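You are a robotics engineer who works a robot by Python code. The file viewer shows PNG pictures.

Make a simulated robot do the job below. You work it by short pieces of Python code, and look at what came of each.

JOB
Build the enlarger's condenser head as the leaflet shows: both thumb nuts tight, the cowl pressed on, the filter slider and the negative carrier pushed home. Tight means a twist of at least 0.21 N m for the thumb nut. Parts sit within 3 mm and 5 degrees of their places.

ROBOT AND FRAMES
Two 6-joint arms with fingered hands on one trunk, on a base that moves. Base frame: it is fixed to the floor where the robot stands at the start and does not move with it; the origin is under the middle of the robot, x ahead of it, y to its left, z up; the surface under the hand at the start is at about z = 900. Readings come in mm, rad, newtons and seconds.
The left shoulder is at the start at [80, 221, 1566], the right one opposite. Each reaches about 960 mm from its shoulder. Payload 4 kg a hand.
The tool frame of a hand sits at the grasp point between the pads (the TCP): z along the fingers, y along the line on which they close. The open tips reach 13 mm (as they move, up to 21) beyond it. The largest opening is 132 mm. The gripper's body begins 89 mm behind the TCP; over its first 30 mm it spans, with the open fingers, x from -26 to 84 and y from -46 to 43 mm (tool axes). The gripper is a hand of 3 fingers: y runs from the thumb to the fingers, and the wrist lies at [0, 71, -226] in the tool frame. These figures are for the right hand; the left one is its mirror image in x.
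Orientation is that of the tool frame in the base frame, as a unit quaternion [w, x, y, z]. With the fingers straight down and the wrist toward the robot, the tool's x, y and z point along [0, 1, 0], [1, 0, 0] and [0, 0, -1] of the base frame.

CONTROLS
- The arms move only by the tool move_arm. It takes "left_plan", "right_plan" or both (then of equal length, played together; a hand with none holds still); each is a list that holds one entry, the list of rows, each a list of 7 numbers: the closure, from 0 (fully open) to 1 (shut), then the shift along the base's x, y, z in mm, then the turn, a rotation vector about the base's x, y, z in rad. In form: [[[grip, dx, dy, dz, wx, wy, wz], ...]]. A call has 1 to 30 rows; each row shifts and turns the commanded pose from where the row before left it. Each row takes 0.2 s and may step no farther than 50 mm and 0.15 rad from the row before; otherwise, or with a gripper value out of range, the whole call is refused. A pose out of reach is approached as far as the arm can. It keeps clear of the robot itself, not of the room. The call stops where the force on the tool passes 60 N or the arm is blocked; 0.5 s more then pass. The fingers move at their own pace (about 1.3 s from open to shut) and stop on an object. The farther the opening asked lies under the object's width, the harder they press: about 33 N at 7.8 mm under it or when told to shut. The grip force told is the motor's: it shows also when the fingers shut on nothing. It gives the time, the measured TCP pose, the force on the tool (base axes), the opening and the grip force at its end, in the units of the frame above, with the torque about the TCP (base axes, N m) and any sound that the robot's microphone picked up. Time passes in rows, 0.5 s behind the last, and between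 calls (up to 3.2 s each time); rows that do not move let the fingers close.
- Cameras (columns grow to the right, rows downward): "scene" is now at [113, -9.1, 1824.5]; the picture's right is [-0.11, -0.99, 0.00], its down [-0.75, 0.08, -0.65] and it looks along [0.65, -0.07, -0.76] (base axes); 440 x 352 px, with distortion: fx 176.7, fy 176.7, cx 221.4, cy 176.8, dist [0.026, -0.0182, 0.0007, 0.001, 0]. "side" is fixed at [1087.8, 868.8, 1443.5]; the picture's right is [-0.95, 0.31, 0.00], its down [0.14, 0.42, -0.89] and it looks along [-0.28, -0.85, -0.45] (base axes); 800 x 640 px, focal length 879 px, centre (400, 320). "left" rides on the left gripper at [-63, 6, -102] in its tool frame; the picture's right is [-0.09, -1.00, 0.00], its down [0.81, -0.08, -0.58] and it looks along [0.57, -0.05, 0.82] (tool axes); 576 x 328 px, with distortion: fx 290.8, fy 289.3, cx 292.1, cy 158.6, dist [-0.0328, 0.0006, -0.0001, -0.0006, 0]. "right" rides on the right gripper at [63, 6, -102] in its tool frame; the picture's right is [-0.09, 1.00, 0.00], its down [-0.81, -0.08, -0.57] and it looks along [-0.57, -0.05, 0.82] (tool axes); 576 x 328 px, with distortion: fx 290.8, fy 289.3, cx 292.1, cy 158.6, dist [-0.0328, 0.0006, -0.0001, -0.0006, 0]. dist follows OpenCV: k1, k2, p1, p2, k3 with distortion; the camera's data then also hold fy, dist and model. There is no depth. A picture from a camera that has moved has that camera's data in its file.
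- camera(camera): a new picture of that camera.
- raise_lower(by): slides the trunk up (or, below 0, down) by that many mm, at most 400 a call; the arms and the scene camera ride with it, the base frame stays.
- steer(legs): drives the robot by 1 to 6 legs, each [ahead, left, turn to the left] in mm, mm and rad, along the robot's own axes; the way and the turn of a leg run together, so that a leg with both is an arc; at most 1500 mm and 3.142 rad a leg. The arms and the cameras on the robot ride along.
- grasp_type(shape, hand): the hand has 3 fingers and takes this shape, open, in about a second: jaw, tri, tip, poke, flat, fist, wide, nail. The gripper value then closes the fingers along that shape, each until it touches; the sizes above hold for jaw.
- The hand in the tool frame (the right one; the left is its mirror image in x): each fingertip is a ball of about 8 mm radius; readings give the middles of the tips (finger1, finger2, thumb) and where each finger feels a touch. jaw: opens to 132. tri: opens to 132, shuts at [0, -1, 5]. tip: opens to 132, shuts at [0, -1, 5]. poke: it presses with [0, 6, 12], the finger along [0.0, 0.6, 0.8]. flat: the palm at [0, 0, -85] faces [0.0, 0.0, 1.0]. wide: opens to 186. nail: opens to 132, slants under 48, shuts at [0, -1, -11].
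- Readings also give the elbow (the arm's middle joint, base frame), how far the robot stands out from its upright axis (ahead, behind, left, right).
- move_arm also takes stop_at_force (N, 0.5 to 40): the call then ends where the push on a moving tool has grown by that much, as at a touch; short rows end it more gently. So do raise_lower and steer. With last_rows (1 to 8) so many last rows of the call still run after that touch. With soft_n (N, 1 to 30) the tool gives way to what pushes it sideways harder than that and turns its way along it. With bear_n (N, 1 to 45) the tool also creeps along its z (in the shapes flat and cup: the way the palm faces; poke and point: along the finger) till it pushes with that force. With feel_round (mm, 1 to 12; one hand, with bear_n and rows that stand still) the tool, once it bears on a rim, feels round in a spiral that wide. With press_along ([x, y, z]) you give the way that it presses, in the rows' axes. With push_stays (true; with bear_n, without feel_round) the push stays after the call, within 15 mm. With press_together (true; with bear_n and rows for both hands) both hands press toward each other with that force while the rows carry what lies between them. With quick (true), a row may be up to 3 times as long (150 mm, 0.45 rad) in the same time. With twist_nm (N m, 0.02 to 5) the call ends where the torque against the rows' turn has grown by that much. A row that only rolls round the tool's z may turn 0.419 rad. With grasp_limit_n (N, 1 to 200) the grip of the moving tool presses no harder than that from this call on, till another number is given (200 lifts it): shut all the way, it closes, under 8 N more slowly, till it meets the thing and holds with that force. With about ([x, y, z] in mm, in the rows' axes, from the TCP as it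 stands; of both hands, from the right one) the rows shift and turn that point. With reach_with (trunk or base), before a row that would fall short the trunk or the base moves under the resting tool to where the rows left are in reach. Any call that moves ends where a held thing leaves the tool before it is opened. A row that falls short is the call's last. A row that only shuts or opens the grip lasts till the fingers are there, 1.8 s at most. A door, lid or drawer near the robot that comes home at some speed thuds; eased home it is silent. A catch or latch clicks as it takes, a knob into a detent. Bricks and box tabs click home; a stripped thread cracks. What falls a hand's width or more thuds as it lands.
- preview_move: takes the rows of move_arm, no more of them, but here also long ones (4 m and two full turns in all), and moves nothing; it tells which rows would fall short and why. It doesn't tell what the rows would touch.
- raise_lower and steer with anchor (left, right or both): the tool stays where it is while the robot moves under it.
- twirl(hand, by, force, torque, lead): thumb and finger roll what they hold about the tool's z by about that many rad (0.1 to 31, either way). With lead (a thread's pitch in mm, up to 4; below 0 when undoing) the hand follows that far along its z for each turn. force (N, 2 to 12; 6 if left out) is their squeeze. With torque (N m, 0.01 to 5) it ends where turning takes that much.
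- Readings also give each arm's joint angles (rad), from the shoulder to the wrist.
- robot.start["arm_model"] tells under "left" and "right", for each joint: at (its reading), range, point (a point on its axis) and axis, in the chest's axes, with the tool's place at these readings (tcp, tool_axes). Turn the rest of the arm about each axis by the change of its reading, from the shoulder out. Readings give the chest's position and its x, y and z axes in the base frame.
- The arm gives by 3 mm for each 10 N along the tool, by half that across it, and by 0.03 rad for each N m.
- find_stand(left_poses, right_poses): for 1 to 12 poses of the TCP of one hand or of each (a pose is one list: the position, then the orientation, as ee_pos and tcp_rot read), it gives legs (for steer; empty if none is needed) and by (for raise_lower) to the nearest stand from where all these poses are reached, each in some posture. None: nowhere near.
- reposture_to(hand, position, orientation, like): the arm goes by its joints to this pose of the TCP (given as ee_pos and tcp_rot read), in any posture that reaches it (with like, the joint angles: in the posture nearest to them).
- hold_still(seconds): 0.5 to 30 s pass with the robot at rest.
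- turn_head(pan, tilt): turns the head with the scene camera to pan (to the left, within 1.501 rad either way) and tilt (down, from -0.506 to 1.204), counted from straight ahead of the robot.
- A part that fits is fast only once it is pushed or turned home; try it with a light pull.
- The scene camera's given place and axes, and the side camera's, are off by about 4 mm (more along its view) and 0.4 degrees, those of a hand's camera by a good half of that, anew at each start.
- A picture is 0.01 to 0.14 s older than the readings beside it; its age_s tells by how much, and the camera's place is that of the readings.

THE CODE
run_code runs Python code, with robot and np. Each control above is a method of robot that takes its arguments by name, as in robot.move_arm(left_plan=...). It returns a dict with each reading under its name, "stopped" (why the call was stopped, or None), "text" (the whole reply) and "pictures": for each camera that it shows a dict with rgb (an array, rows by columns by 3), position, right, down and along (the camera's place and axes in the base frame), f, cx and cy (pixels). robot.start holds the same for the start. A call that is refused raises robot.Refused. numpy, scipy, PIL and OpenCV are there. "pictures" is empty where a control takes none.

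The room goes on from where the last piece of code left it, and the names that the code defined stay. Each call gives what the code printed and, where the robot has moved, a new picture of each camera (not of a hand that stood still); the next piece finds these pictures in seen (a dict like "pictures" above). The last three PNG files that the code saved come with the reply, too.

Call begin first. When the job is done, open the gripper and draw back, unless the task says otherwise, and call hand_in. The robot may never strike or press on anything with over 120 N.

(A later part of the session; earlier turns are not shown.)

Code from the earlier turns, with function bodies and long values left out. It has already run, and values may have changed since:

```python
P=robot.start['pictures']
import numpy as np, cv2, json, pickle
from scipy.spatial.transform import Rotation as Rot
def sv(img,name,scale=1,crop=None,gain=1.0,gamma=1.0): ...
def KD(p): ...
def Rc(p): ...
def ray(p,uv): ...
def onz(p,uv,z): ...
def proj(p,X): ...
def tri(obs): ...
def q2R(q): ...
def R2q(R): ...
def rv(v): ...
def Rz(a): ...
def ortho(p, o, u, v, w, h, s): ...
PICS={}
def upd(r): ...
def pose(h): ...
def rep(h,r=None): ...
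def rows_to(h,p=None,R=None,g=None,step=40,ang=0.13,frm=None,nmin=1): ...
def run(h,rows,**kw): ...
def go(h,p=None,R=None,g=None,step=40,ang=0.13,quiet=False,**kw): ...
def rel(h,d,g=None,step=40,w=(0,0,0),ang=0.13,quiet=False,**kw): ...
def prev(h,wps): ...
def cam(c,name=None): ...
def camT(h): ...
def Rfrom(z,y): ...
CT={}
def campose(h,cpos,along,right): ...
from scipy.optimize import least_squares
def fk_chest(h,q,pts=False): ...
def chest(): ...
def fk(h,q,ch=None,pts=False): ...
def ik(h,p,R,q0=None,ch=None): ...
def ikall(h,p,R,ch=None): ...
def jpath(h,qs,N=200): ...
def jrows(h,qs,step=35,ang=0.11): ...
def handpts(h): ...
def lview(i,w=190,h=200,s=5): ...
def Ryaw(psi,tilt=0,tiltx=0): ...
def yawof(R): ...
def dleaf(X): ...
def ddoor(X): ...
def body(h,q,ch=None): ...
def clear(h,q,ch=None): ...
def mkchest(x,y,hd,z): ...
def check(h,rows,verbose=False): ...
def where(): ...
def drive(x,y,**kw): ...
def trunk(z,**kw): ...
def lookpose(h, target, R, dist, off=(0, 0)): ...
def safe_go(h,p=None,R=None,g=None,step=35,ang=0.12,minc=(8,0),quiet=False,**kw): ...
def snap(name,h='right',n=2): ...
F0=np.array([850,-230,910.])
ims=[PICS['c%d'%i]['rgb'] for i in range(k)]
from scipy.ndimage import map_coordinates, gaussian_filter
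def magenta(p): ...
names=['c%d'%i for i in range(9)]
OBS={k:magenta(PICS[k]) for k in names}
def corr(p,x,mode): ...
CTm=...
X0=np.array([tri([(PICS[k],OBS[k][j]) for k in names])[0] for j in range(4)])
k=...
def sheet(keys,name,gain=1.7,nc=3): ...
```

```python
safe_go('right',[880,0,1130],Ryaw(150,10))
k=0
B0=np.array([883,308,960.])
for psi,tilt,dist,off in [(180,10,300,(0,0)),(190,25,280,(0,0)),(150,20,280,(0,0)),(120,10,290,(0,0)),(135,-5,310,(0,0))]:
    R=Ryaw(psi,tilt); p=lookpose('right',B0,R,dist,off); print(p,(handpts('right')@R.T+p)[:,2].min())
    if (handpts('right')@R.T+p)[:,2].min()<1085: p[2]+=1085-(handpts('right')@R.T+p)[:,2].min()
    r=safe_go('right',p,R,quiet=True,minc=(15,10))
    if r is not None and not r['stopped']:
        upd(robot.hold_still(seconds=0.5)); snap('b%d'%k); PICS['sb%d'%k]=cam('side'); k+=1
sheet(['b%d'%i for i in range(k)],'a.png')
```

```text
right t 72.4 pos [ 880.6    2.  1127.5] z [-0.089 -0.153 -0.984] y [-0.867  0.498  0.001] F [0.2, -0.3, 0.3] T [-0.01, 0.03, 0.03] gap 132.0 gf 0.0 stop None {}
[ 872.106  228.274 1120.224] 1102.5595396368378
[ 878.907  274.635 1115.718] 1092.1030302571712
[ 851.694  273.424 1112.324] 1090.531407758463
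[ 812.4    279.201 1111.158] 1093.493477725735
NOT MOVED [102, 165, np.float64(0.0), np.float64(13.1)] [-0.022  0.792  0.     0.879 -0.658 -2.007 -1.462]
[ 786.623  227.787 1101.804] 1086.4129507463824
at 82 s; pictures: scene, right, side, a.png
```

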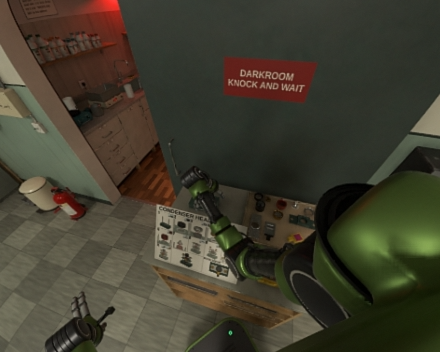

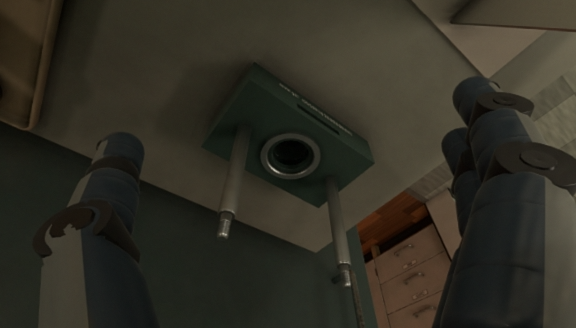

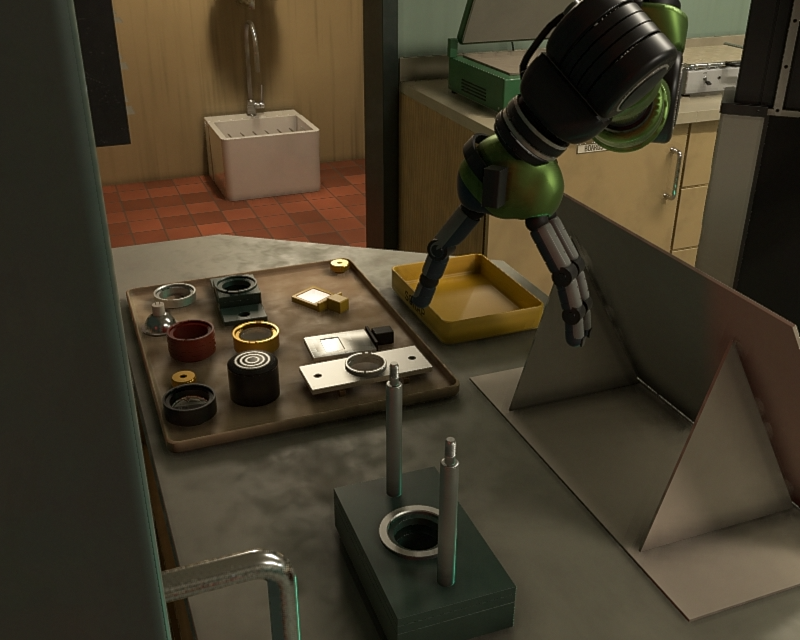

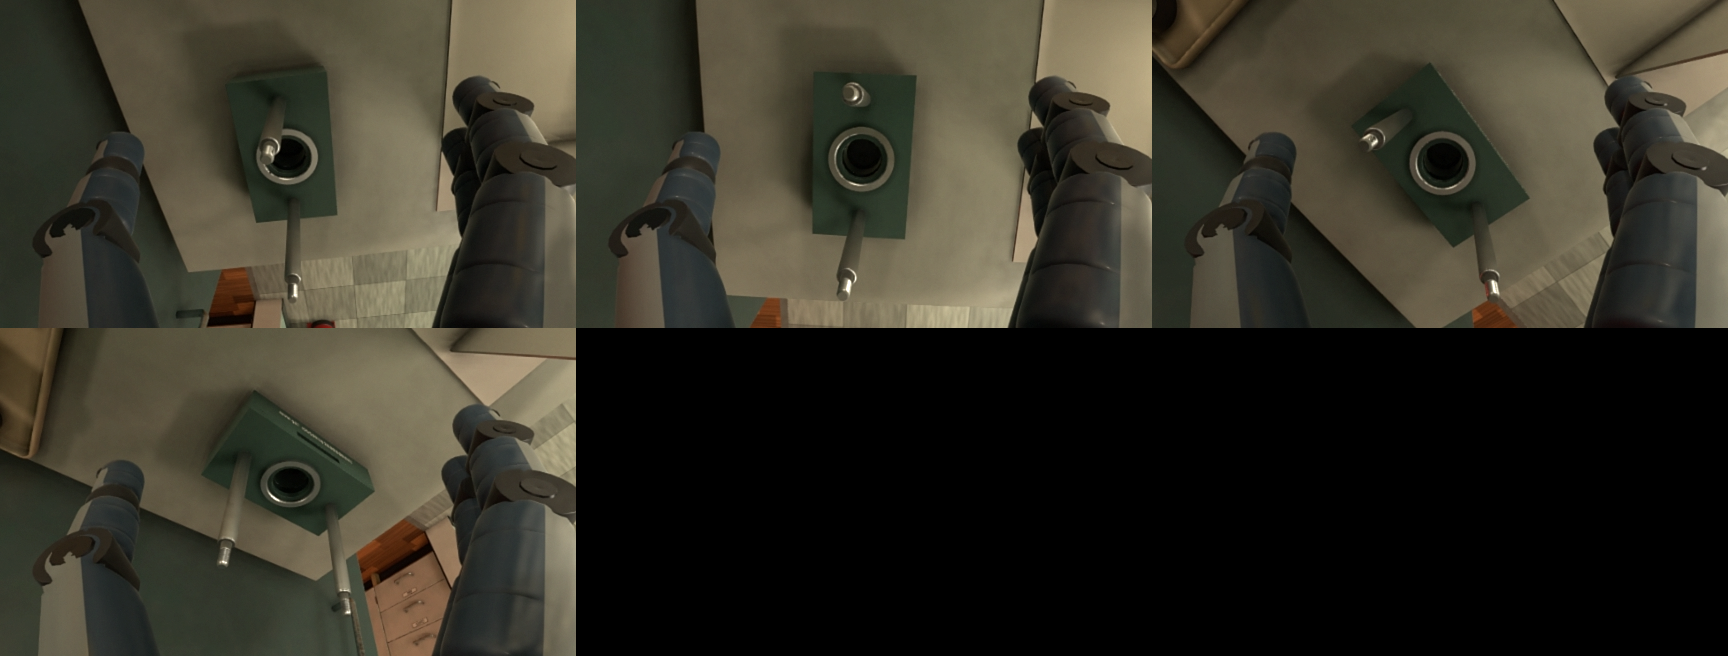

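```python
sides=[cam('side')['rgb'].astype(float) for _ in range(4)]
SD=dict(cam('side')); SD['rgb']=np.mean(sides,0).astype(np.uint8); PICS['side0']=SD
MO={'bh1':{'d0':(226,65),'d1':(269,48),'d3':(40,87),'c2':(181,277),'c4':(154,253),'c6':(113,107)},
'bh2':{'d0':(387,107),'d1':(390,151),'d2':(252,57),'d3':(198,97),'d6':(101,88),'c2':(318,273),'c4':(289,279),'c5':(227,293),'side0':(244.3,314)},
'spacer':{'d0':(242,177),'d1':(231,157),'d2':(86,63),'side0':(174.7,291)},
'brass':{'d2':(337,126),'d3':(307,106),'d4':(153,43),'c6':(323,234),'side0':(255.7,330.7)},
'red':{'d1':(384,266),'d2':(258,195),'d3':(284,201),'d5':(170,32),'side0':(191,329)},
'nutA':{'d1':(420,298),'d2':(318,250),'d3':(371,210),'d4':(236,177),'d5':(231,139),'side0':(183.3,376)},
'nutB':{'c2':(122,84),'c3':(115,99),'c4':(172,59),'side0':(339.3,262.3)},
'cowl':{'d2':(426,243),'d4':(306,126),'d5':(344,137),'d6':(199,280),'c0':(406,273),'c6':(387,309),'side0':(252.7,359.3)},
'black':{'d2':(370,290),'d4':(307,197),'d5':(277,198),'side0':(189.3,396.7)},
'ph1':{'d3':(486,44),'d4':(345,7),'d5':(425,78),'d6':(276,226),'side0':(317.7,375.7)},
'ph2':{'d6':(379,149),'c4':(562,117),'c7':(417,242),'side0':(411.7,357.7)},
'bring':{'d0':(307,97),'d1':(331,107),'d3':(104,98),'side0':(237,283.3)},
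'base':{'b0':(287,157),'b1':(285,160),'b2':(290,163),'b3':(290,156),'side0':(415,531)},
'postR':{'b0':(267,159),'b1':(276,93),'b2':(217,143),'b3':(223,236),'side0':(394,364)},
'postL':{'b0':(293,298),'b1':(267,295),'b2':(343,297),'b3':(347,283),'side0':(450.3,439.3)}}
PT={}
for k,o in MO.items():
    X,e=tri([(PICS[v],uv) for v,uv in o.items() if v!='side0']); PT[k]=X
    print(k,X,np.abs(e).max(), (proj(SD,X)-o['side0']) if 'side0' in o else '')
```

```text
bh1 [ 954.766 -333.261  917.511] 1.7 
bh2 [ 954.166 -212.616  918.041] 1.4 [1.584 0.494]
spacer [1038.21  -306.425  919.898] 1.0 [1.195 2.713]
brass [ 951.304 -131.979  925.528] 1.2 [2.19  4.739]
red [1030.572 -144.111  938.929] 1.5 [1.529 1.787]
nutA [1049.95   -61.415  918.507] 2.0 [2.059 3.055]
nutB [ 788.512 -339.799  921.886] 0.6 [1.233 0.219]
cowl [973.475 -20.945 951.813] 2.1 [1.052 1.139]
black [1048.765    2.142  926.36 ] 2.1 [2.252 3.582]
ph1 [899.446 -14.651 919.557] 1.7 [1.503 1.601]
ph2 [779.739 -23.47  924.061] 0.8 [ 1.111 -2.374]
bring [ 956.305 -275.542  932.684] 3.9 [-0.666  3.335]
base [890.407 314.953 947.697] 0.9 [3.358 2.081]
postR [ 891.058  254.916 1080.028] 3.8 [1.645 0.396]
postL [ 887.565  376.887 1077.321] 1.9 [1.473 6.244]
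at 82 s; pictures: none, as the robot has not moved
```

```python
def patch(p,c,half=40,s=4,gain=1.8,circ=(),mark=True):
    im=ortho(p,[c[0]+half,c[1]+half,c[2]],[0,-1,0],[-1,0,0],2*half,2*half,s)
    im=(np.clip(im/255.*gain,0,1)**0.85*255).astype(np.uint8)
    m=int(half*s)
    if mark: cv2.drawMarker(im,(m,m),(0,255,255),cv2.MARKER_CROSS,8,1)
    for r in circ:
        for a in np.arange(0,6.28,0.26): cv2.circle(im,(int(round(m+r*s*np.cos(a))),int(round(m+r*s*np.sin(a)))),1,(0,255,0),-1)
    return im
def grid(ims,nc):
    ims=list(ims)
    while len(ims)%nc: ims.append(ims[0]*0)
    return np.vstack([np.hstack(ims[i:i+nc]) for i in range(0,len(ims),nc)])
ims=[]
for k,vs in [('base',['b1','b2','b3','side0']),('black',['d4','d5','d2','side0']),('spacer',['d0','d1','d2','side0']),('brass',['d2','d3','d4','side0'])]:
    ims+=[patch(PICS[v],PT[k],circ=[29]) for v in vs]
sv(grid(ims,4),'a.png')
ims=[]
for k,vs in [('red',['d2','d3','d5','side0']),('cowl',['d4','d5','d6','side0']),('bring',['d0','d1','c4','side0'])]:
    ims+=[patch(PICS[v],PT[k],circ=[29]) for v in vs]
sv(grid(ims,4),'b.png')
sv(SD['rgb'],'c.png',5,(120,250,440,440),gain=1.3)
```

```text
at 82 s; pictures: a.png, b.png, c.png
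```

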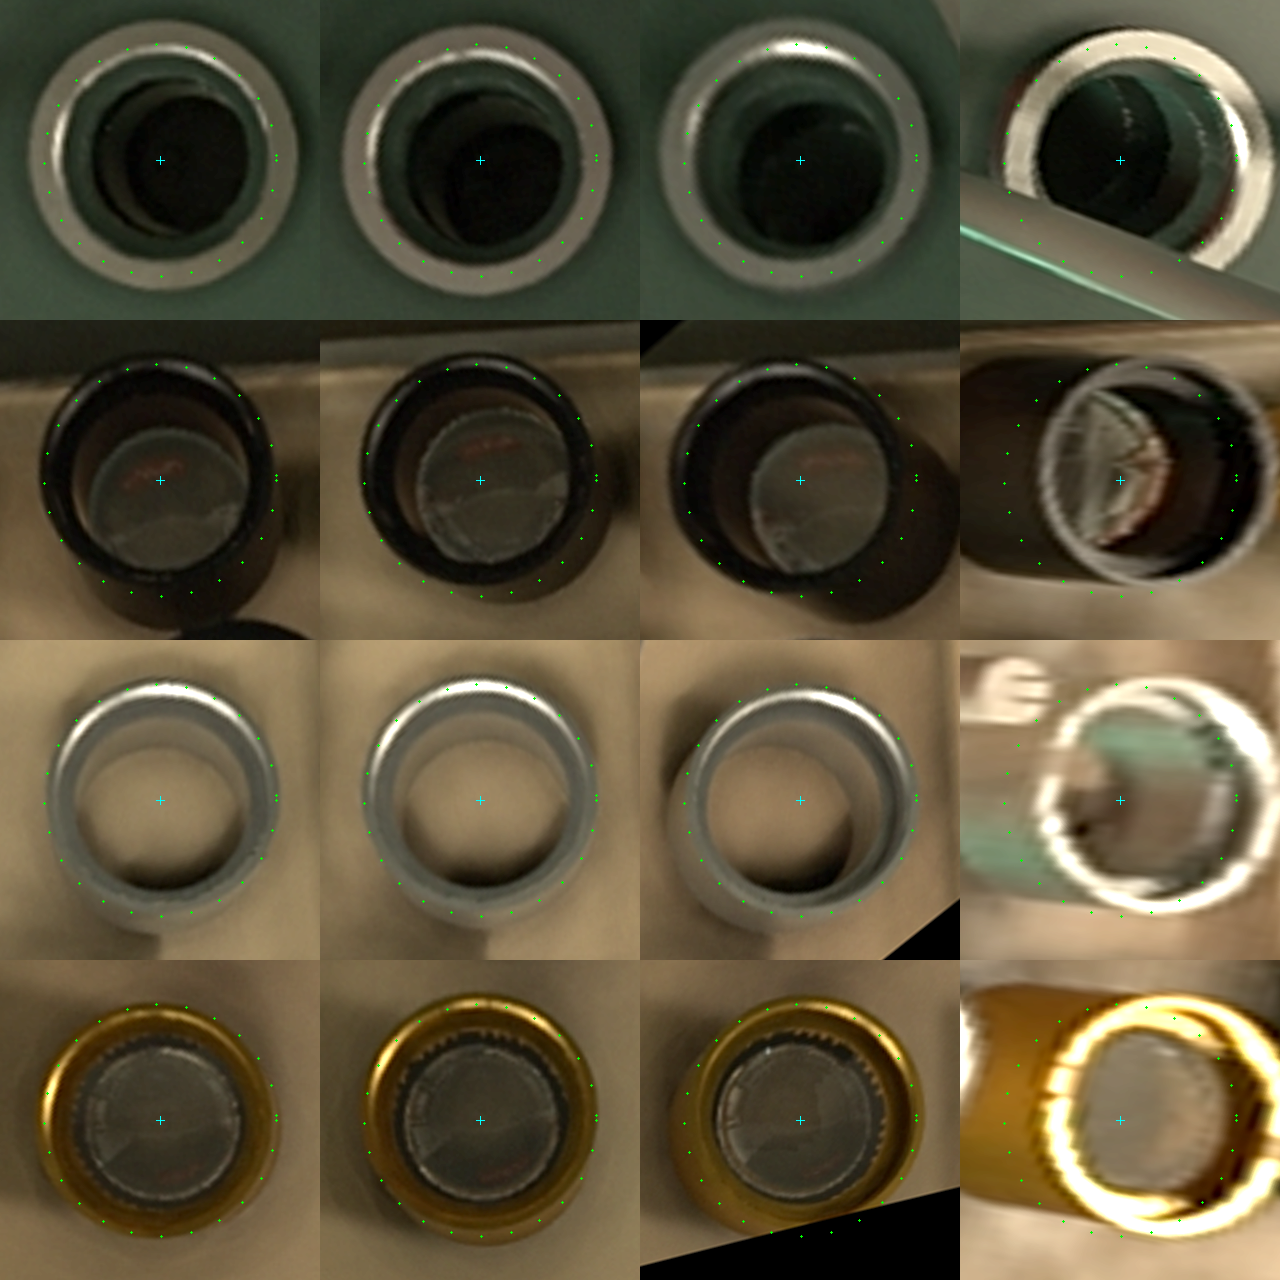

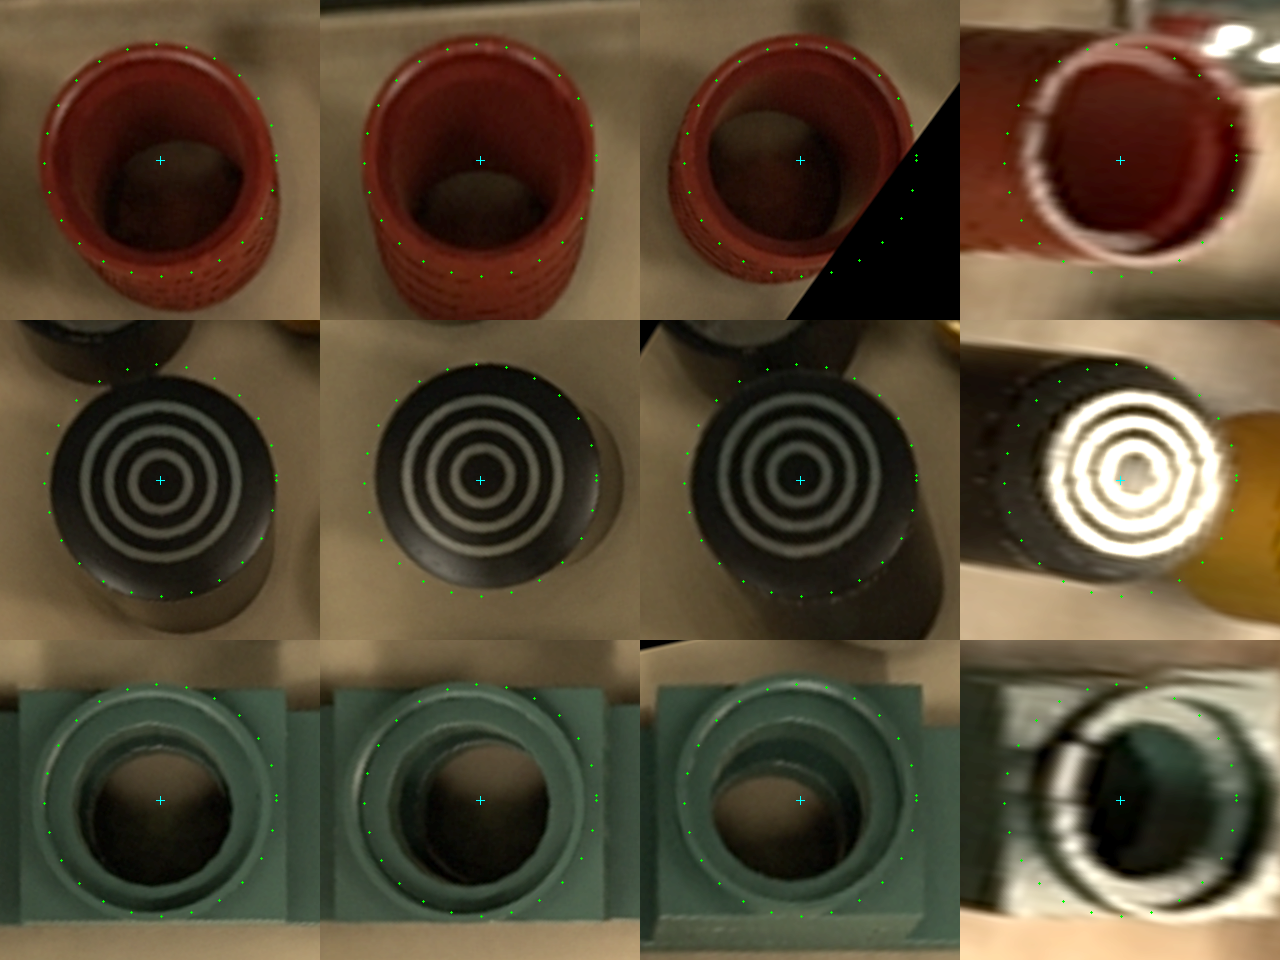

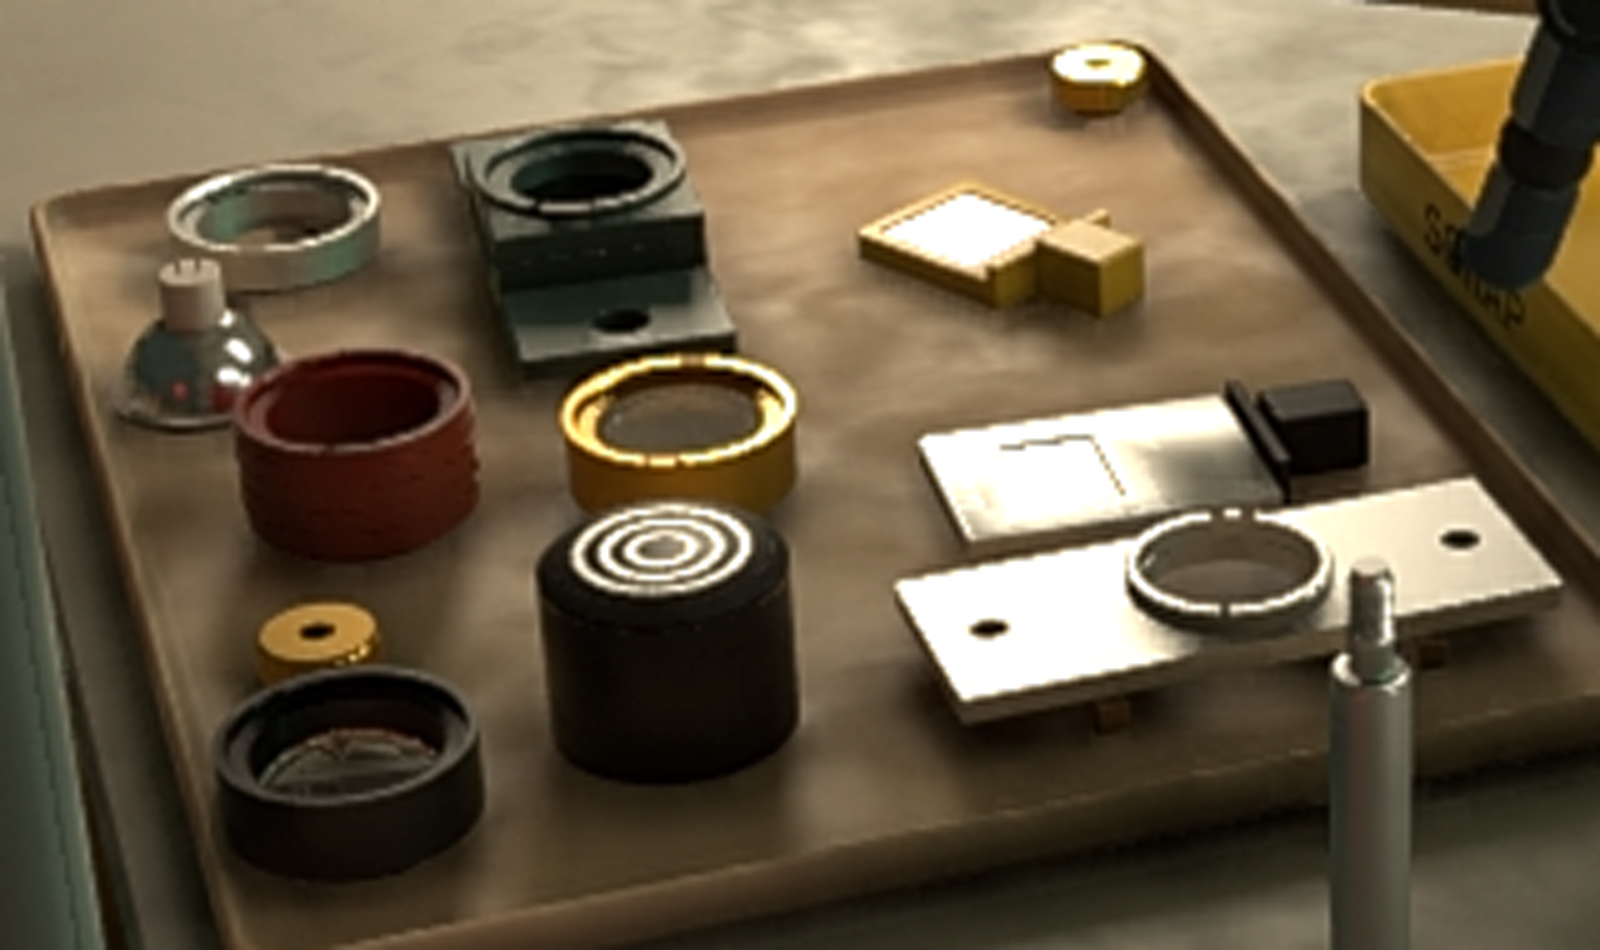

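```python
def symcenter(p,c,r0,r1,search=4,s=4):
    # centre of radial symmetry in plane z=c[2]; returns pixel
    half=r1+search+2
    im=ortho(p,[c[0]+half,c[1]+half,c[2]],[0,-1,0],[-1,0,0],2*half,2*half,s).astype(float).mean(2)
    im=np.log(im+8)
    rr=np.arange(r0,r1,0.33); aa=np.linspace(0,2*np.pi,48,endpoint=False)
    def cost(x):
        u=(half+x[0]+rr[:,None]*np.cos(aa))*s; v=(half+x[1]+rr[:,None]*np.sin(aa))*s
        I=map_coordinates(im,[v,u],order=1); G=np.diff(I,axis=0); G=np.sign(G)*np.abs(G)**0.75
        return -np.sum(G.mean(1)**2)
    g=np.arange(-search,search+.01,0.5); best=min(((cost((a,b)),a,b) for a in g for b in g))
    from scipy.optimize import minimize
    x=minimize(cost,best[1:],method='Nelder-Mead',options={'xatol':.02,'initial_simplex':np.array(best[1:])+np.array([[0,0],[.3,0],[0,.3]])}).x
    X=np.array([c[0]-x[1],c[1]-x[0],c[2]]); return proj(p,X),X
RR={'bh1':(4,10),'bh2':(4,10),'nutA':(1.5,7),'nutB':(1.5,7),'cowl':(3,22),'ph1':(2,8),'ph2':(2,8),'base':(30,37)}
FO={}
for k,(r0,r1) in RR.items():
    FO[k]={}
    for v,uv in MO[k].items():
        c=onz(PICS[v],uv,PT[k][2]); FO[k][v],_=symcenter(PICS[v],c,r0,r1,2.5)
for j in range(4):
    FO['m%d'%j]={v:OBS[v][j] for v in names}; PT['m%d'%j]=X0[j]
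for k in ['postR','postL']: FO[k]={v:np.array(uv,float) for v,uv in MO[k].items()}
fk_=list(FO); vk=sorted({v for o in FO.values() for v in o if v!='side0'})
def fused(p):
    # mean of the camera's own pose reading and the one from the TCP reading
    t,R=p['tcp']; o,M=CT0[p.get('hand','right')]; M2=M@R.T; p2=t+R@o
    return (p['position']+p2)/2, Rot.from_matrix([Rc(p),M2]).mean().as_matrix()
allv=[k for k in PICS if 'tcp' in PICS[k]]
CT0={'right':(np.mean([PICS[k]['tcp'][1].T@(PICS[k]['position']-PICS[k]['tcp'][0]) for k in allv],0), Rot.from_matrix([Rc(PICS[k])@PICS[k]['tcp'][1] for k in allv]).mean().as_matrix()),'left':CT['left']}
print(CT0['right'])
FU={v:fused(PICS[v]) for v in vk}
def mk(p,pos,M,x):
    q=dict(p); q['position']=pos+M.T@x[:3]; q['right'],q['down'],q['along']=rv(x[3:6])@M; return q
def unpack(x):
    return x[:6],x[6:12],x[12:12+6*len(vk)].reshape(-1,6),x[12+6*len(vk):].reshape(-1,3)
def f(x):
    m,sd,dv,X=unpack(x); cams={v:mk(PICS[v],*FU[v],m+dv[i]) for i,v in enumerate(vk)}; cams['side0']=mk(SD,SD['position'],Rc(SD),sd); res=[]
    for i,k in enumerate(fk_):
        for v,uv in FO[k].items(): res.append((proj(cams[v],X[i])-uv)/(1.5 if 'post' in k else 0.25))
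    return np.r_[np.concatenate(res),m/[2,2,3,.004,.004,.004],sd/[4,4,6,.007,.007,.007],(dv/[.45,.45,.45,.0013,.0013,.0013]).ravel()]
x0=np.r_[np.zeros(12+6*len(vk)),np.array([PT[k] for k in fk_]).ravel()]
s=least_squares(f,x0,loss='soft_l1',f_scale=2,x_scale=np.r_[np.tile([1,1,1,.002,.002,.002],2+len(vk)),np.ones(3*len(fk_))],max_nfev=25)
m,sd,dv,X=unpack(s.x); cov=np.linalg.inv(s.jac.T@s.jac); print('mount',m[:3],m[3:]*1000,np.sqrt(np.diag(cov))[:6]); print('side',sd[:3],sd[3:]*1000); print('rms',np.std(s.fun),dv.std(0))
for i,k in enumerate(fk_): print(k,X[i])
```

```text
(array([  63.164,    6.194, -102.484]), array([[-0.093,  0.996,  0.   ],
       [-0.815, -0.076, -0.575],
       [-0.573, -0.054,  0.818]]))
mount [0.093 0.269 0.65 ] [-0.517 -0.628 -2.529] [0.494 0.523 0.653 0.002 0.002 0.001]
side [0.161 4.092 1.743] [-1.961 -1.412 -0.513]
rms 1.1653740805140798 [0.264 0.188 0.315 0.001 0.001 0.001]
bh1 [ 955.18  -333.117  916.901]
bh2 [ 954.665 -212.73   917.352]
nutA [1050.275  -61.502  920.591]
nutB [ 788.425 -340.2    920.805]
cowl [973.768 -20.845 951.564]
ph1 [899.395 -15.208 919.216]
ph2 [779.847 -22.138 919.97 ]
base [889.934 315.12  948.832]
m0 [ 844.723 -275.039  913.985]
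m1 [ 875.044 -255.39   913.331]
m2 [ 855.257 -225.266  913.638]
m3 [ 825.003 -244.961  914.194]
postR [ 890.748  255.452 1078.245]
postL [ 886.921  375.854 1078.198]
at 82 s; pictures: none, as the robot has not moved
```

```python
MOUNT={'right':m.copy(),'left':np.zeros(6)}; SIDEFIX=sd.copy()
for i,k in enumerate(fk_): PT[k]=X[i].copy()
def fix(p):
    if 'tcp' in p: return mk(p,*fused(p),MOUNT[p.get('hand','right')])
    if p['f']>800: return mk(p,np.array(P['side']['position']),Rc(P['side']),SIDEFIX)
    return p
FX={v:mk(PICS[v],*FU[v],m+dv[i]) for i,v in enumerate(vk)}; FX['side0']=fix(SD)
def V(k):
    if k not in FX: FX[k]=fix(PICS[k])
    return FX[k]
def side(name=None,n=3):
    ps=[cam('side') for _ in range(n)]; p=dict(ps[0]); p['rgb']=np.clip(np.mean([q['rgb'].astype(np.float32) for q in ps],0)+.5,0,255).astype(np.uint8)
    if name: PICS[name]=p; FX.pop(name,None)
    return fix(p)
def circ(c,r,a): return np.array(c)+np.c_[r*np.cos(a),r*np.sin(a),0*a]
def edgepts(p,Xs,Xout,rng=2.5,pol=0):
    # along the picture normal from Xs towards Xout: strongest colour step
    uv=proj(p,Xs); t=np.gradient(uv,axis=0); t/=np.linalg.norm(t,axis=1)[:,None]; nn=np.c_[-t[:,1],t[:,0]]
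    nn*=np.sign(((proj(p,Xout)-uv)*nn).sum(1))[:,None]
    ss=np.arange(-rng-1,rng+1.01,.2); xy=uv[:,None]+ss[None,:,None]*nn[:,None]
    if '_f' not in p: p['_f']=[gaussian_filter(np.sqrt(p['rgb'][...,c].astype(float)+4),0.5) for c in range(3)]
    G=np.array([np.gradient(map_coordinates(p['_f'][c],[xy[...,1],xy[...,0]],order=3,mode='nearest',prefilter=False),axis=1) for c in range(3)])
    g=np.sqrt((G**2).sum(0)) if pol==0 else np.maximum(pol*G.sum(0),0)/1.7
    g=g[:,5:-5]; j=g.argmax(1); ok=(uv[:,0]>2)&(uv[:,1]>2)&(uv[:,0]<p['rgb'].shape[1]-3)&(uv[:,1]<p['rgb'].shape[0]-3)&(j>0)&(j<g.shape[1]-1)
    return uv+ss[5:-5][j][:,None]*nn,nn,g.max(1)*ok
def fitmodel(model,x0,sig,iters=(3,2,1.5,1.5),thr=0.025,verbose=True):
    # model(x) -> list of (pic, points, outer points, polarity)
    x=np.array(x0,float); x0=x.copy()
    for rng in iters:
        E=[edgepts(p,A,B,rng,pol) for p,A,B,pol in model(x)]
        def f(x): return np.r_[np.concatenate([((proj(p,A)-e[0])*e[1]).sum(1)*(e[2]>thr) for (p,A,B,pol),e in zip(model(x),E)])/0.5,(x-x0)/sig]
        s=least_squares(f,x,loss='cauchy'); x=s.x
    if verbose: print(x,'n',sum((e[2]>thr).sum() for e in E),'of',sum(len(e[2]) for e in E),'med',np.median(np.abs(s.fun[s.fun!=0])).round(2)*.5)
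    return x
def cylmodel(views,bottom=True):
    def model(x):
        cx,cy,zt,r,zb=x; out=[]
        for v in views:
            p=V(v) if isinstance(v,str) else v; a0=np.arctan2(cy-p['position'][1],cx-p['position'][0]); a=a0+np.linspace(-1.45,1.45,24)
            out.append((p,circ([cx,cy,zt],r,a),circ([cx,cy,zt],r+1,a),0))
            if bottom and np.hypot(cy-p['position'][1],cx-p['position'][0])>70:
                a=a0+np.pi+np.linspace(-1.0,1.0,14); out.append((p,circ([cx,cy,zb],r,a),circ([cx,cy,zb],r+1,a),0))
        return out
    return model
def overlay(items,p,box,s=5,gain=1.7):
    x0,y0,x1,y1=box; im=np.zeros((y1-y0,x1-x0,3),np.uint8); H,W=p['rgb'].shape[:2]
    im[max(0,-y0):min(y1,H)-y0,max(0,-x0):min(x1,W)-x0]=p['rgb'][max(y0,0):y1,max(x0,0):x1]
    im=cv2.resize((np.clip(im/255.*gain,0,1)**0.85*255).astype(np.uint8),None,fx=s,fy=s,interpolation=cv2.INTER_CUBIC)
    for A in items:
        for u,v in proj(p,np.atleast_2d(A)): cv2.circle(im,(int(round((u-x0+.5)*s-.5)),int(round((v-y0+.5)*s-.5))),1,(0,255,0),-1)
    return im
def around(items,p,c,h=50,s=4,gain=1.7):
    u,v=np.round(proj(p,np.array(c,float))).astype(int); return overlay(items,p,(u-h,v-h,u+h,v+h),s,gain)
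CY={}; ims=[]
for k,vs,x0 in [('black',['d4','d5','d2','side0'],[1050,3,929,29.3,909]),('spacer',['d0','d1','d2','side0'],[1040,-306.5,921,29.3,909]),('brass',['d2','d3','c6','side0'],[952,-132,929,29.3,909]),('red',['d2','d3','d1','side0'],[1032,-144,940,29.3,909])]:
    md=cylmodel(vs); print(k,end=' '); CY[k]=x=fitmodel(md,x0,np.array([5,5,5,2,5]))
    ims+=[around([A for p,A,B,_ in md(x) if p is V(v)],V(v),[x[0],x[1],x[2]-8]) for v in vs]
sv(grid(ims,4),'a.png')
```

```text
black [1049.974    2.719  927.548   29.5    910.304] n 137 of 152 med 0.295
spacer [1038.2   -306.207  920.175   28.686  910.092] n 129 of 152 med 0.315
brass [ 951.188 -131.971  931.158   27.914  910.021] n 130 of 138 med 0.295
red [1032.716 -143.047  937.958   29.344  909.922] n 141 of 152 med 0.29
at 82 s; pictures: a.png
```

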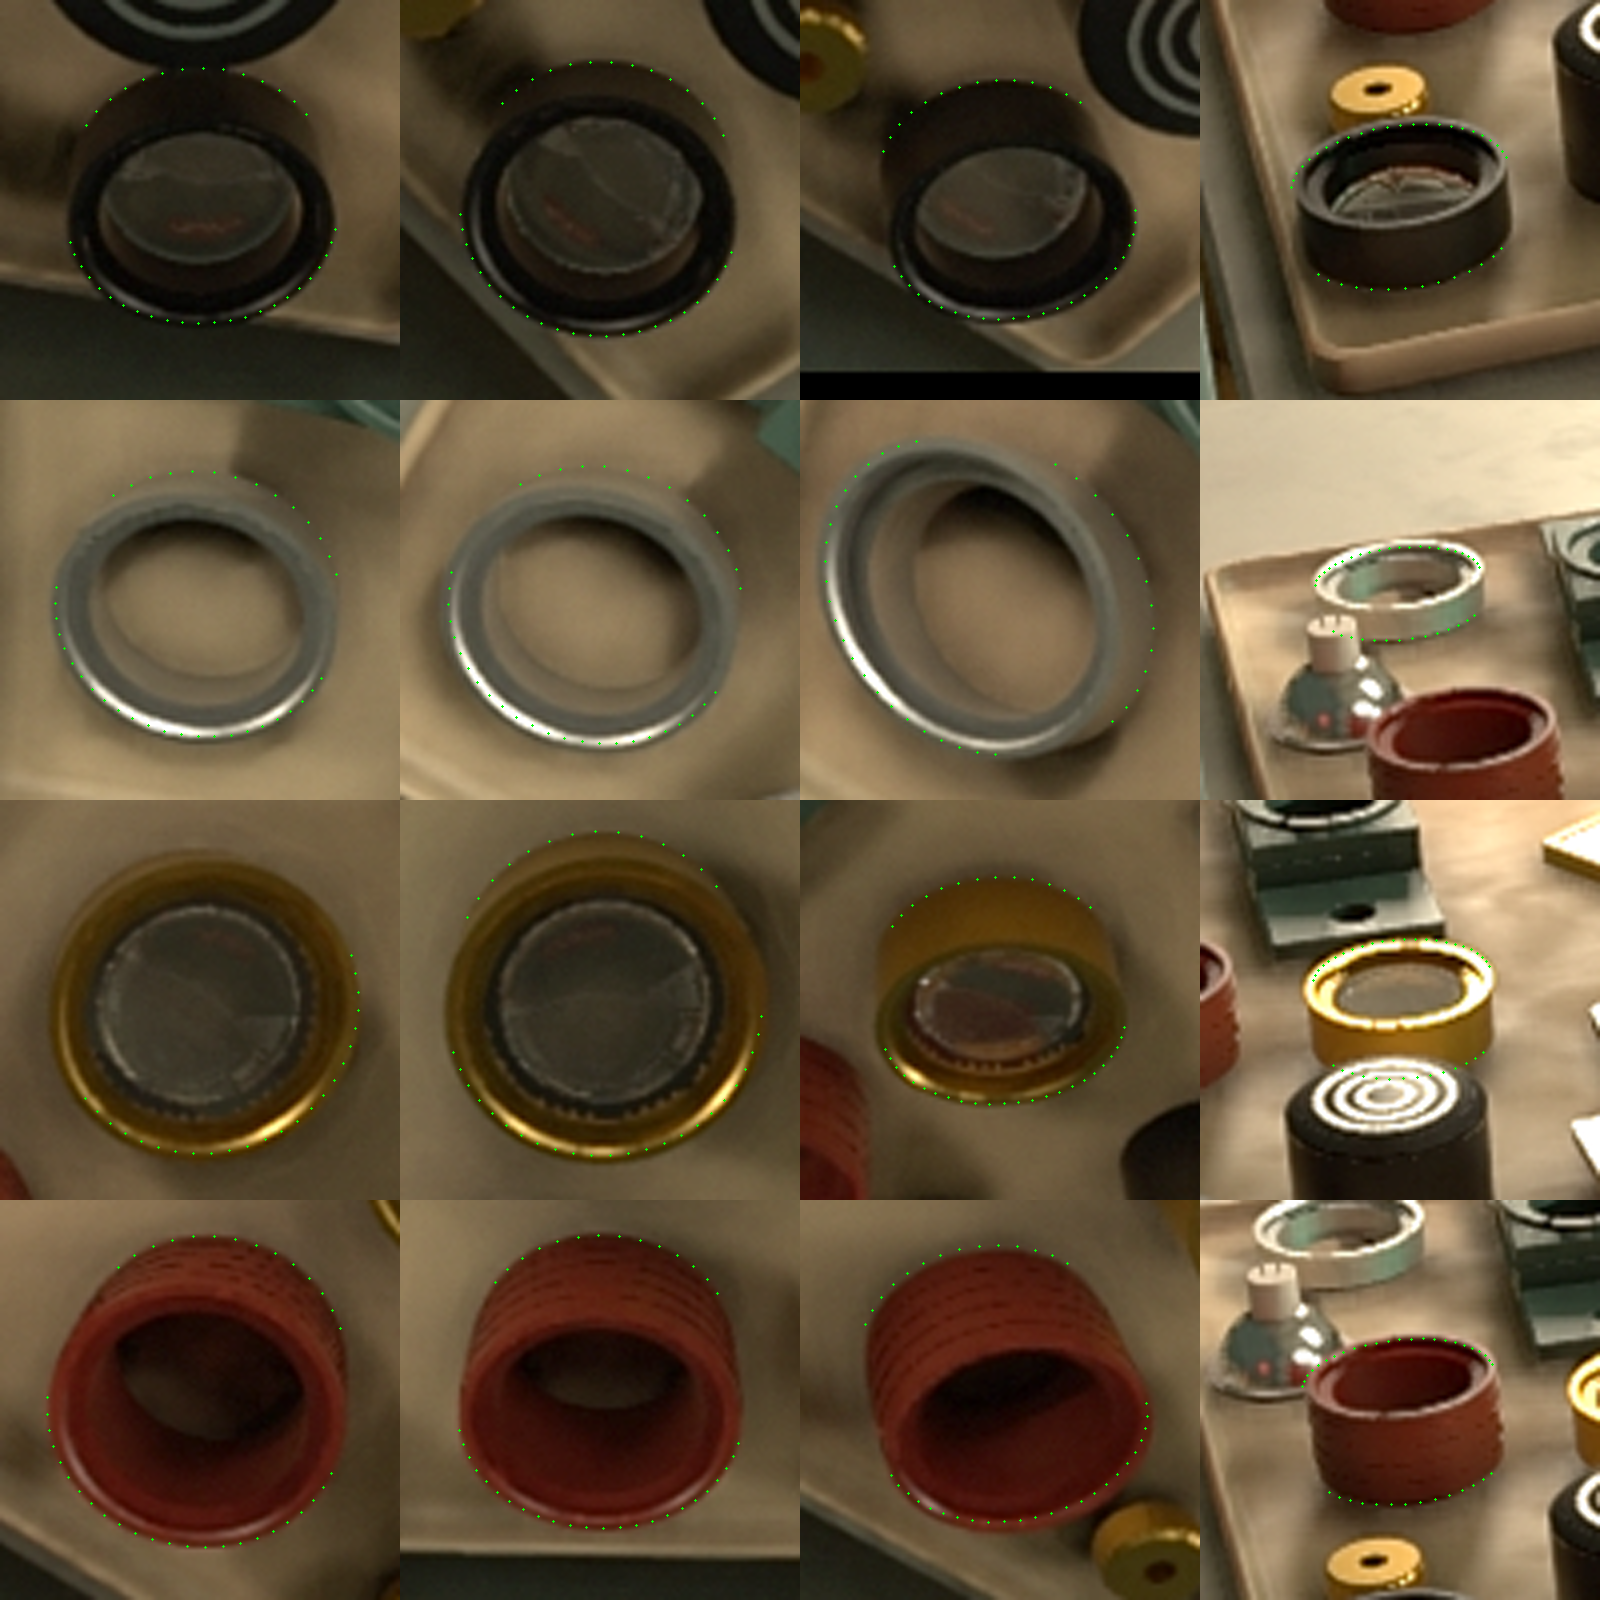

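```python
def vplane(p,uvs):
    d=ray(p,np.array(uvs,float)); a=np.arctan2(d[:,1],d[:,0]); return np.array(p['position'][:2]),a
S1=PICS['S1']
o1,a1=vplane(S1,[(74,120),(100,155),(122,186)]); o2,a2=vplane(V('side0'),[(98,160),(128,340),(160,560)])
print(np.degrees(a1),np.degrees(a2))
t=np.linalg.solve(np.array([[np.cos(a1.mean()),-np.cos(a2.mean())],[np.sin(a1.mean()),-np.sin(a2.mean())]]),o2-o1); print('door edge',o1+t[0]*np.array([np.cos(a1.mean()),np.sin(a1.mean())]))
print('table far edge',onz(V('d4'),(459,244),902),onz(V('d0'),(0,197),902),onz(V('b1'),(120,0),902),onz(V('b1'),(128,130),902))
def boxmodel(views):
    def model(x):
        cx,cy,zt,a,hx,hy=x; out=[]; R=Rz(a); c=np.array([cx,cy,zt]); t=np.linspace(-.85,.85,14)
        for v in views:
            p=V(v)
            for ax,sg in [(0,1),(0,-1),(1,1),(1,-1)]:
                nrm=np.zeros(3); nrm[ax]=sg
                L=np.c_[sg*hx+0*t,hy*t,0*t] if ax==0 else np.c_[hx*t,sg*hy+0*t,0*t]
                A=L@R.T+c
                if (p['position']-A.mean(0))@(R@nrm)<0: out.append((p,A,A+R@nrm,0))
        return out
    return model
md=boxmodel(['b0','b1','b2','b3','side0']); BX=fitmodel(md,[889.9,315.1,945,0.04,50,85],np.array([5,5,5,.1,5,5]),iters=(6,4,2,1.5))
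print(np.degrees(BX[3]))
ims=[around([A for p,A,B,_ in md(BX) if p is V(v)],V(v),[890,315,945],130,3) for v in ['b1','b3','side0','b2']]
sv(grid(ims,2),'a.png')
```

```text
[36.562 36.242 36.157] [-88.805 -88.927 -88.766]
door edge [1090.96   710.589]
table far edge [1086.913  189.853  902.   ] [1132.24  -531.666  902.   ] [1089.285  159.538  902.   ] [1081.397  304.768  902.   ]
[890.063 315.175 944.271   0.037  50.057  85.249] n 180 of 196 med 0.11
2.145163684160505
at 82 s; pictures: a.png
```

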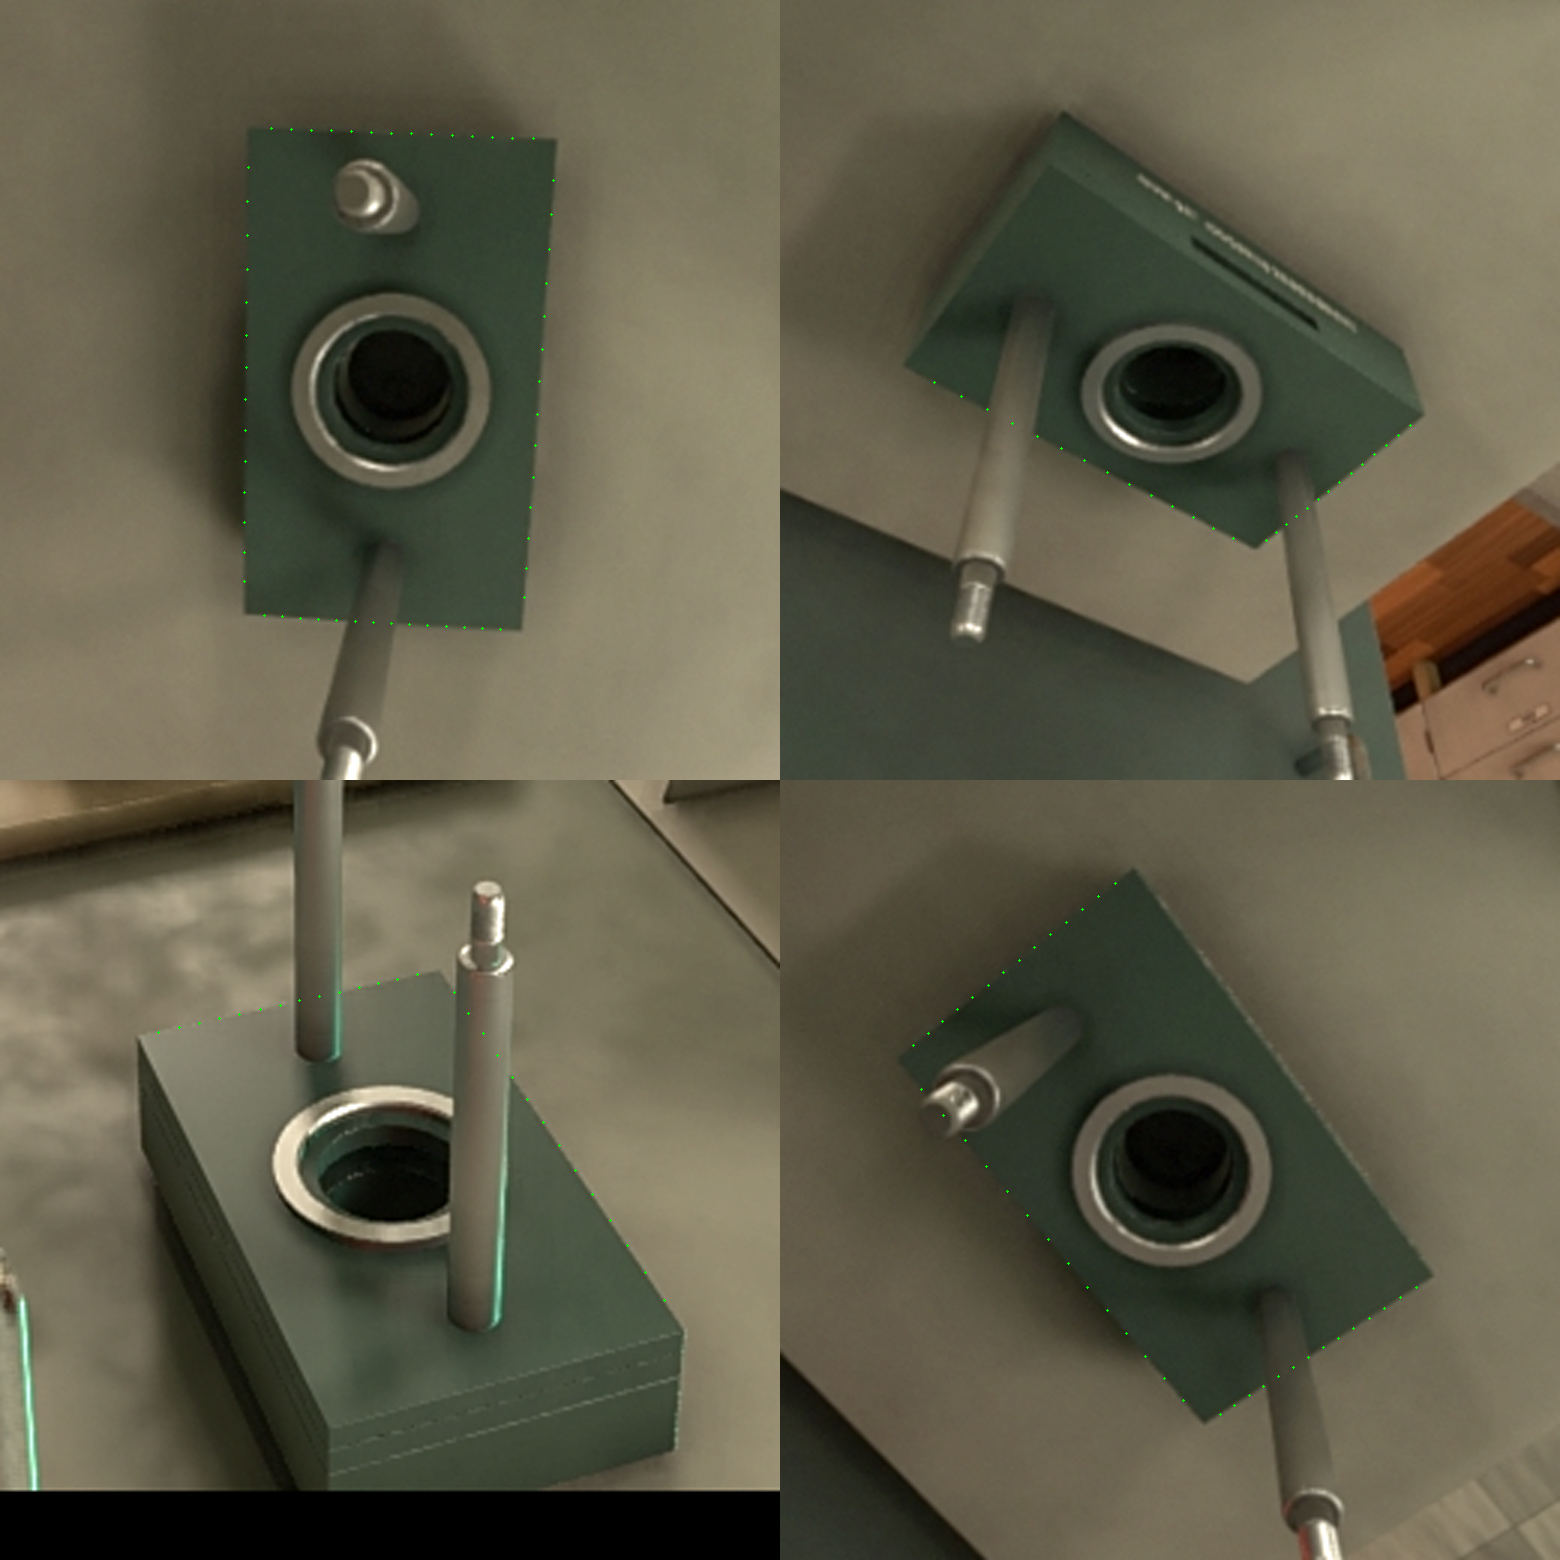

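```python
def ddoor(X): return (1125-0.055*X[:,1])-X[:,0]
BC=np.array([890.0,315.15,0]); BA=BX[3]
T={'black':((1050,3,926),[115,130]),'spacer':((1039,-306,921),[100,135]),'place':((890,315,962),[135,150,210,225]),'bridge':((890,315,1015),[182]),'hover':((890,315,1120),[140,182]),'plate':((840,-19,920),[87]),'nut':((888,375,1080),[140,182])}
for yb in [-60,-20,20]:
  print('yb',yb)
  for k,(t,psis) in T.items():
    o=[]
    for psi in psis:
      for z in [1585,1560,1530,1500,1470,1440,1400]:
        ch=(np.array([202,yb,z]),chest()[1])
        q,e,m_=ik('right',np.array(t),Ryaw(psi),[0.5,0.6,0,0.6,0,-1.2,-2.0],ch)
        if e<1 and m_>0.1 and q[3]>0.5: o.append((psi,z,float(round(q[3],2)),float(round(m_,2)),clear('right',q,ch)));break
    print(' ',k,o)
```

```text
yb -60
  black [(115, 1470, 0.57, 0.53, (41, 27)), (130, 1500, 0.59, 0.56, (50, 27))]
  spacer [(100, 1500, 0.59, 0.56, (155, 53)), (135, 1560, 0.52, 0.49, (181, 55))]
  place [(135, 1440, 0.65, 0.4, (4, 170)), (150, 1500, 0.55, 0.52, (32, 170)), (210, 1585, 0.59, 0.32, (49, 168))]
  bridge [(182, 1585, 0.75, 0.72, (69, 170))]
  hover [(140, 1585, 0.77, 0.39, (141, 170)), (182, 1585, 1.11, 0.69, (102, 170))]
  plate [(87, 1585, 1.17, 0.25, (-13, 221))]
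  nut [(140, 1440, 0.57, 0.31, (86, 168)), (182, 1585, 0.62, 0.58, (126, 168))]
yb -20
  black [(115, 1500, 0.51, 0.47, (56, 27)), (130, 1530, 0.5, 0.47, (70, 27))]
  spacer [(100, 1470, 0.69, 0.66, (121, 53)), (135, 1530, 0.66, 0.63, (142, 55))]
  place [(135, 1500, 0.7, 0.48, (20, 170)), (150, 1560, 0.51, 0.47, (51, 170)), (210, 1585, 0.85, 0.2, (26, 168))]
  bridge [(182, 1585, 0.97, 0.78, (50, 170))]
  hover [(140, 1585, 1.01, 0.34, (113, 170)), (182, 1585, 1.27, 0.62, (86, 170))]
  plate [(87, 1585, 1.24, 0.29, (-25, 221))]
  nut [(140, 1560, 0.53, 0.49, (131, 168)), (182, 1585, 0.91, 0.8, (99, 168))]
yb 20
  black [(115, 1500, 0.64, 0.6, (31, 27)), (130, 1530, 0.63, 0.59, (46, 27))]
  spacer [(100, 1470, 0.58, 0.54, (113, 53)), (135, 1530, 0.51, 0.48, (140, 55))]
  place [(135, 1560, 0.65, 0.6, (43, 170)), (150, 1585, 0.67, 0.63, (43, 170)), (210, 1585, 1.02, 0.1, (12, 168))]
  bridge [(182, 1585, 1.14, 0.69, (37, 170))]
  hover [(140, 1585, 1.18, 0.31, (92, 170)), (182, 1585, 1.41, 0.55, (74, 170))]
  plate [(87, 1585, 1.28, 0.33, (-31, 221))]
  nut [(140, 1585, 0.77, 0.45, (114, 168)), (182, 1585, 1.11, 0.71, (80, 168))]
at 82 s; pictures: none, as the robot has not moved
```

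```python
safe_go('right',[850,100,1140],Ryaw(135))
safe_go('right',[930,-80,1110],Ryaw(128))
trunk(1500)
r=safe_go('right',[1050,3,990],Ryaw(128),g=0.44)
r=upd(robot.hold_still(seconds=1.0)); print(r['text'])
p=snap('k0'); p=V('k0')
a=np.linspace(0,6.28,40)
sv(overlay([circ([1050,2.7,929],29.5,a)],p,(0,0,576,328),2),'a.png')
```

```text
right t 83.3 pos [ 852.9   98.7 1143.5] z [-0.     0.006 -1.   ] y [-0.706  0.708  0.005] F [0.4, 0.9, -0.6] T [0.0, 0.01, -0.03] gap 132.0 gf 0.2 stop None {}
right t 85.2 pos [ 927.4  -81.9 1109.1] z [-0.001 -0.003 -1.   ] y [-0.62   0.785 -0.001] F [-1.0, 0.2, 0.0] T [-0.02, 0.02, 0.04] gap 132.0 gf 0.0 stop None {}
trunk None [202.6, -59.7, 1499.9] [-753.0, 87.0]
right t 88.5 pos [1048.8    2.9  986.6] z [-0.002 -0.001 -1.   ] y [-0.61   0.793  0.001] F [-0.2, 0.0, -0.6] T [-0.02, 0.03, 0.0] gap 73.7 gf 0.0 stop None {}
time_s: 89.5
left_ee_pos: [239.2, 479.9, 956.6]
left_tcp_rot: [0.091, 0.199, 0.888, 0.403]
left_ft_force: [-0.1, 0.3, -0.3]
left_mean force: [0.05, -0.13, 0.47]
left_ft_torque: [-0.05, -0.02, -0.01]
left_finger_gap: 131.9
left_grasp_force: 0.0
left_shape: jaw
left_fingertips: [[-12.1, 74.0, 3.8], [11.5, 74.6, 5.4], [-0.5, -74.9, 4.0]]
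left_joint angles: [0.258, -0.354, 0.0, 2.105, 0.003, -1.597, -0.016]
left_elbow: [44.4, 53.3, 1134.5]
right_ee_pos: [1050.0, 1.6, 986.0]
right_tcp_rot: [-0.001, -0.322, 0.947, 0.0]
right_ft_force: [0.6, -0.6, 0.3]
right_mean force: [0.19, 0.0, -0.06]
right_ft_torque: [-0.03, -0.01, 0.03]
right_finger_gap: 73.7
right_grasp_force: 0.0
right_shape: jaw
right_fingertips: [[11.9, 45.1, 4.5], [-12.7, 44.7, 4.2], [-1.1, -46.6, 4.1]]
right_joint angles: [0.562, 0.693, 0.0, 0.923, -0.668, -1.396, -1.855]
right_elbow: [678.1, -54.8, 1235.6]
trunk travel left (down, up): [-753.0, 87.0]
robot x, y, heading: [202.6, -59.8, 0.887]
stands out: [658.0, 290.0, 347.0, 693.0]
chest position: [204.7, -58.7, 1500.2]
chest axes: [[0.6314, 0.7754, -0.0021], [-0.7754, 0.6314, 0.0009], [0.002, 0.001, 1.0]]
head pan, tilt: [-0.552, 0.799]
at 89 s; pictures: scene, right, left, side, a.png
```

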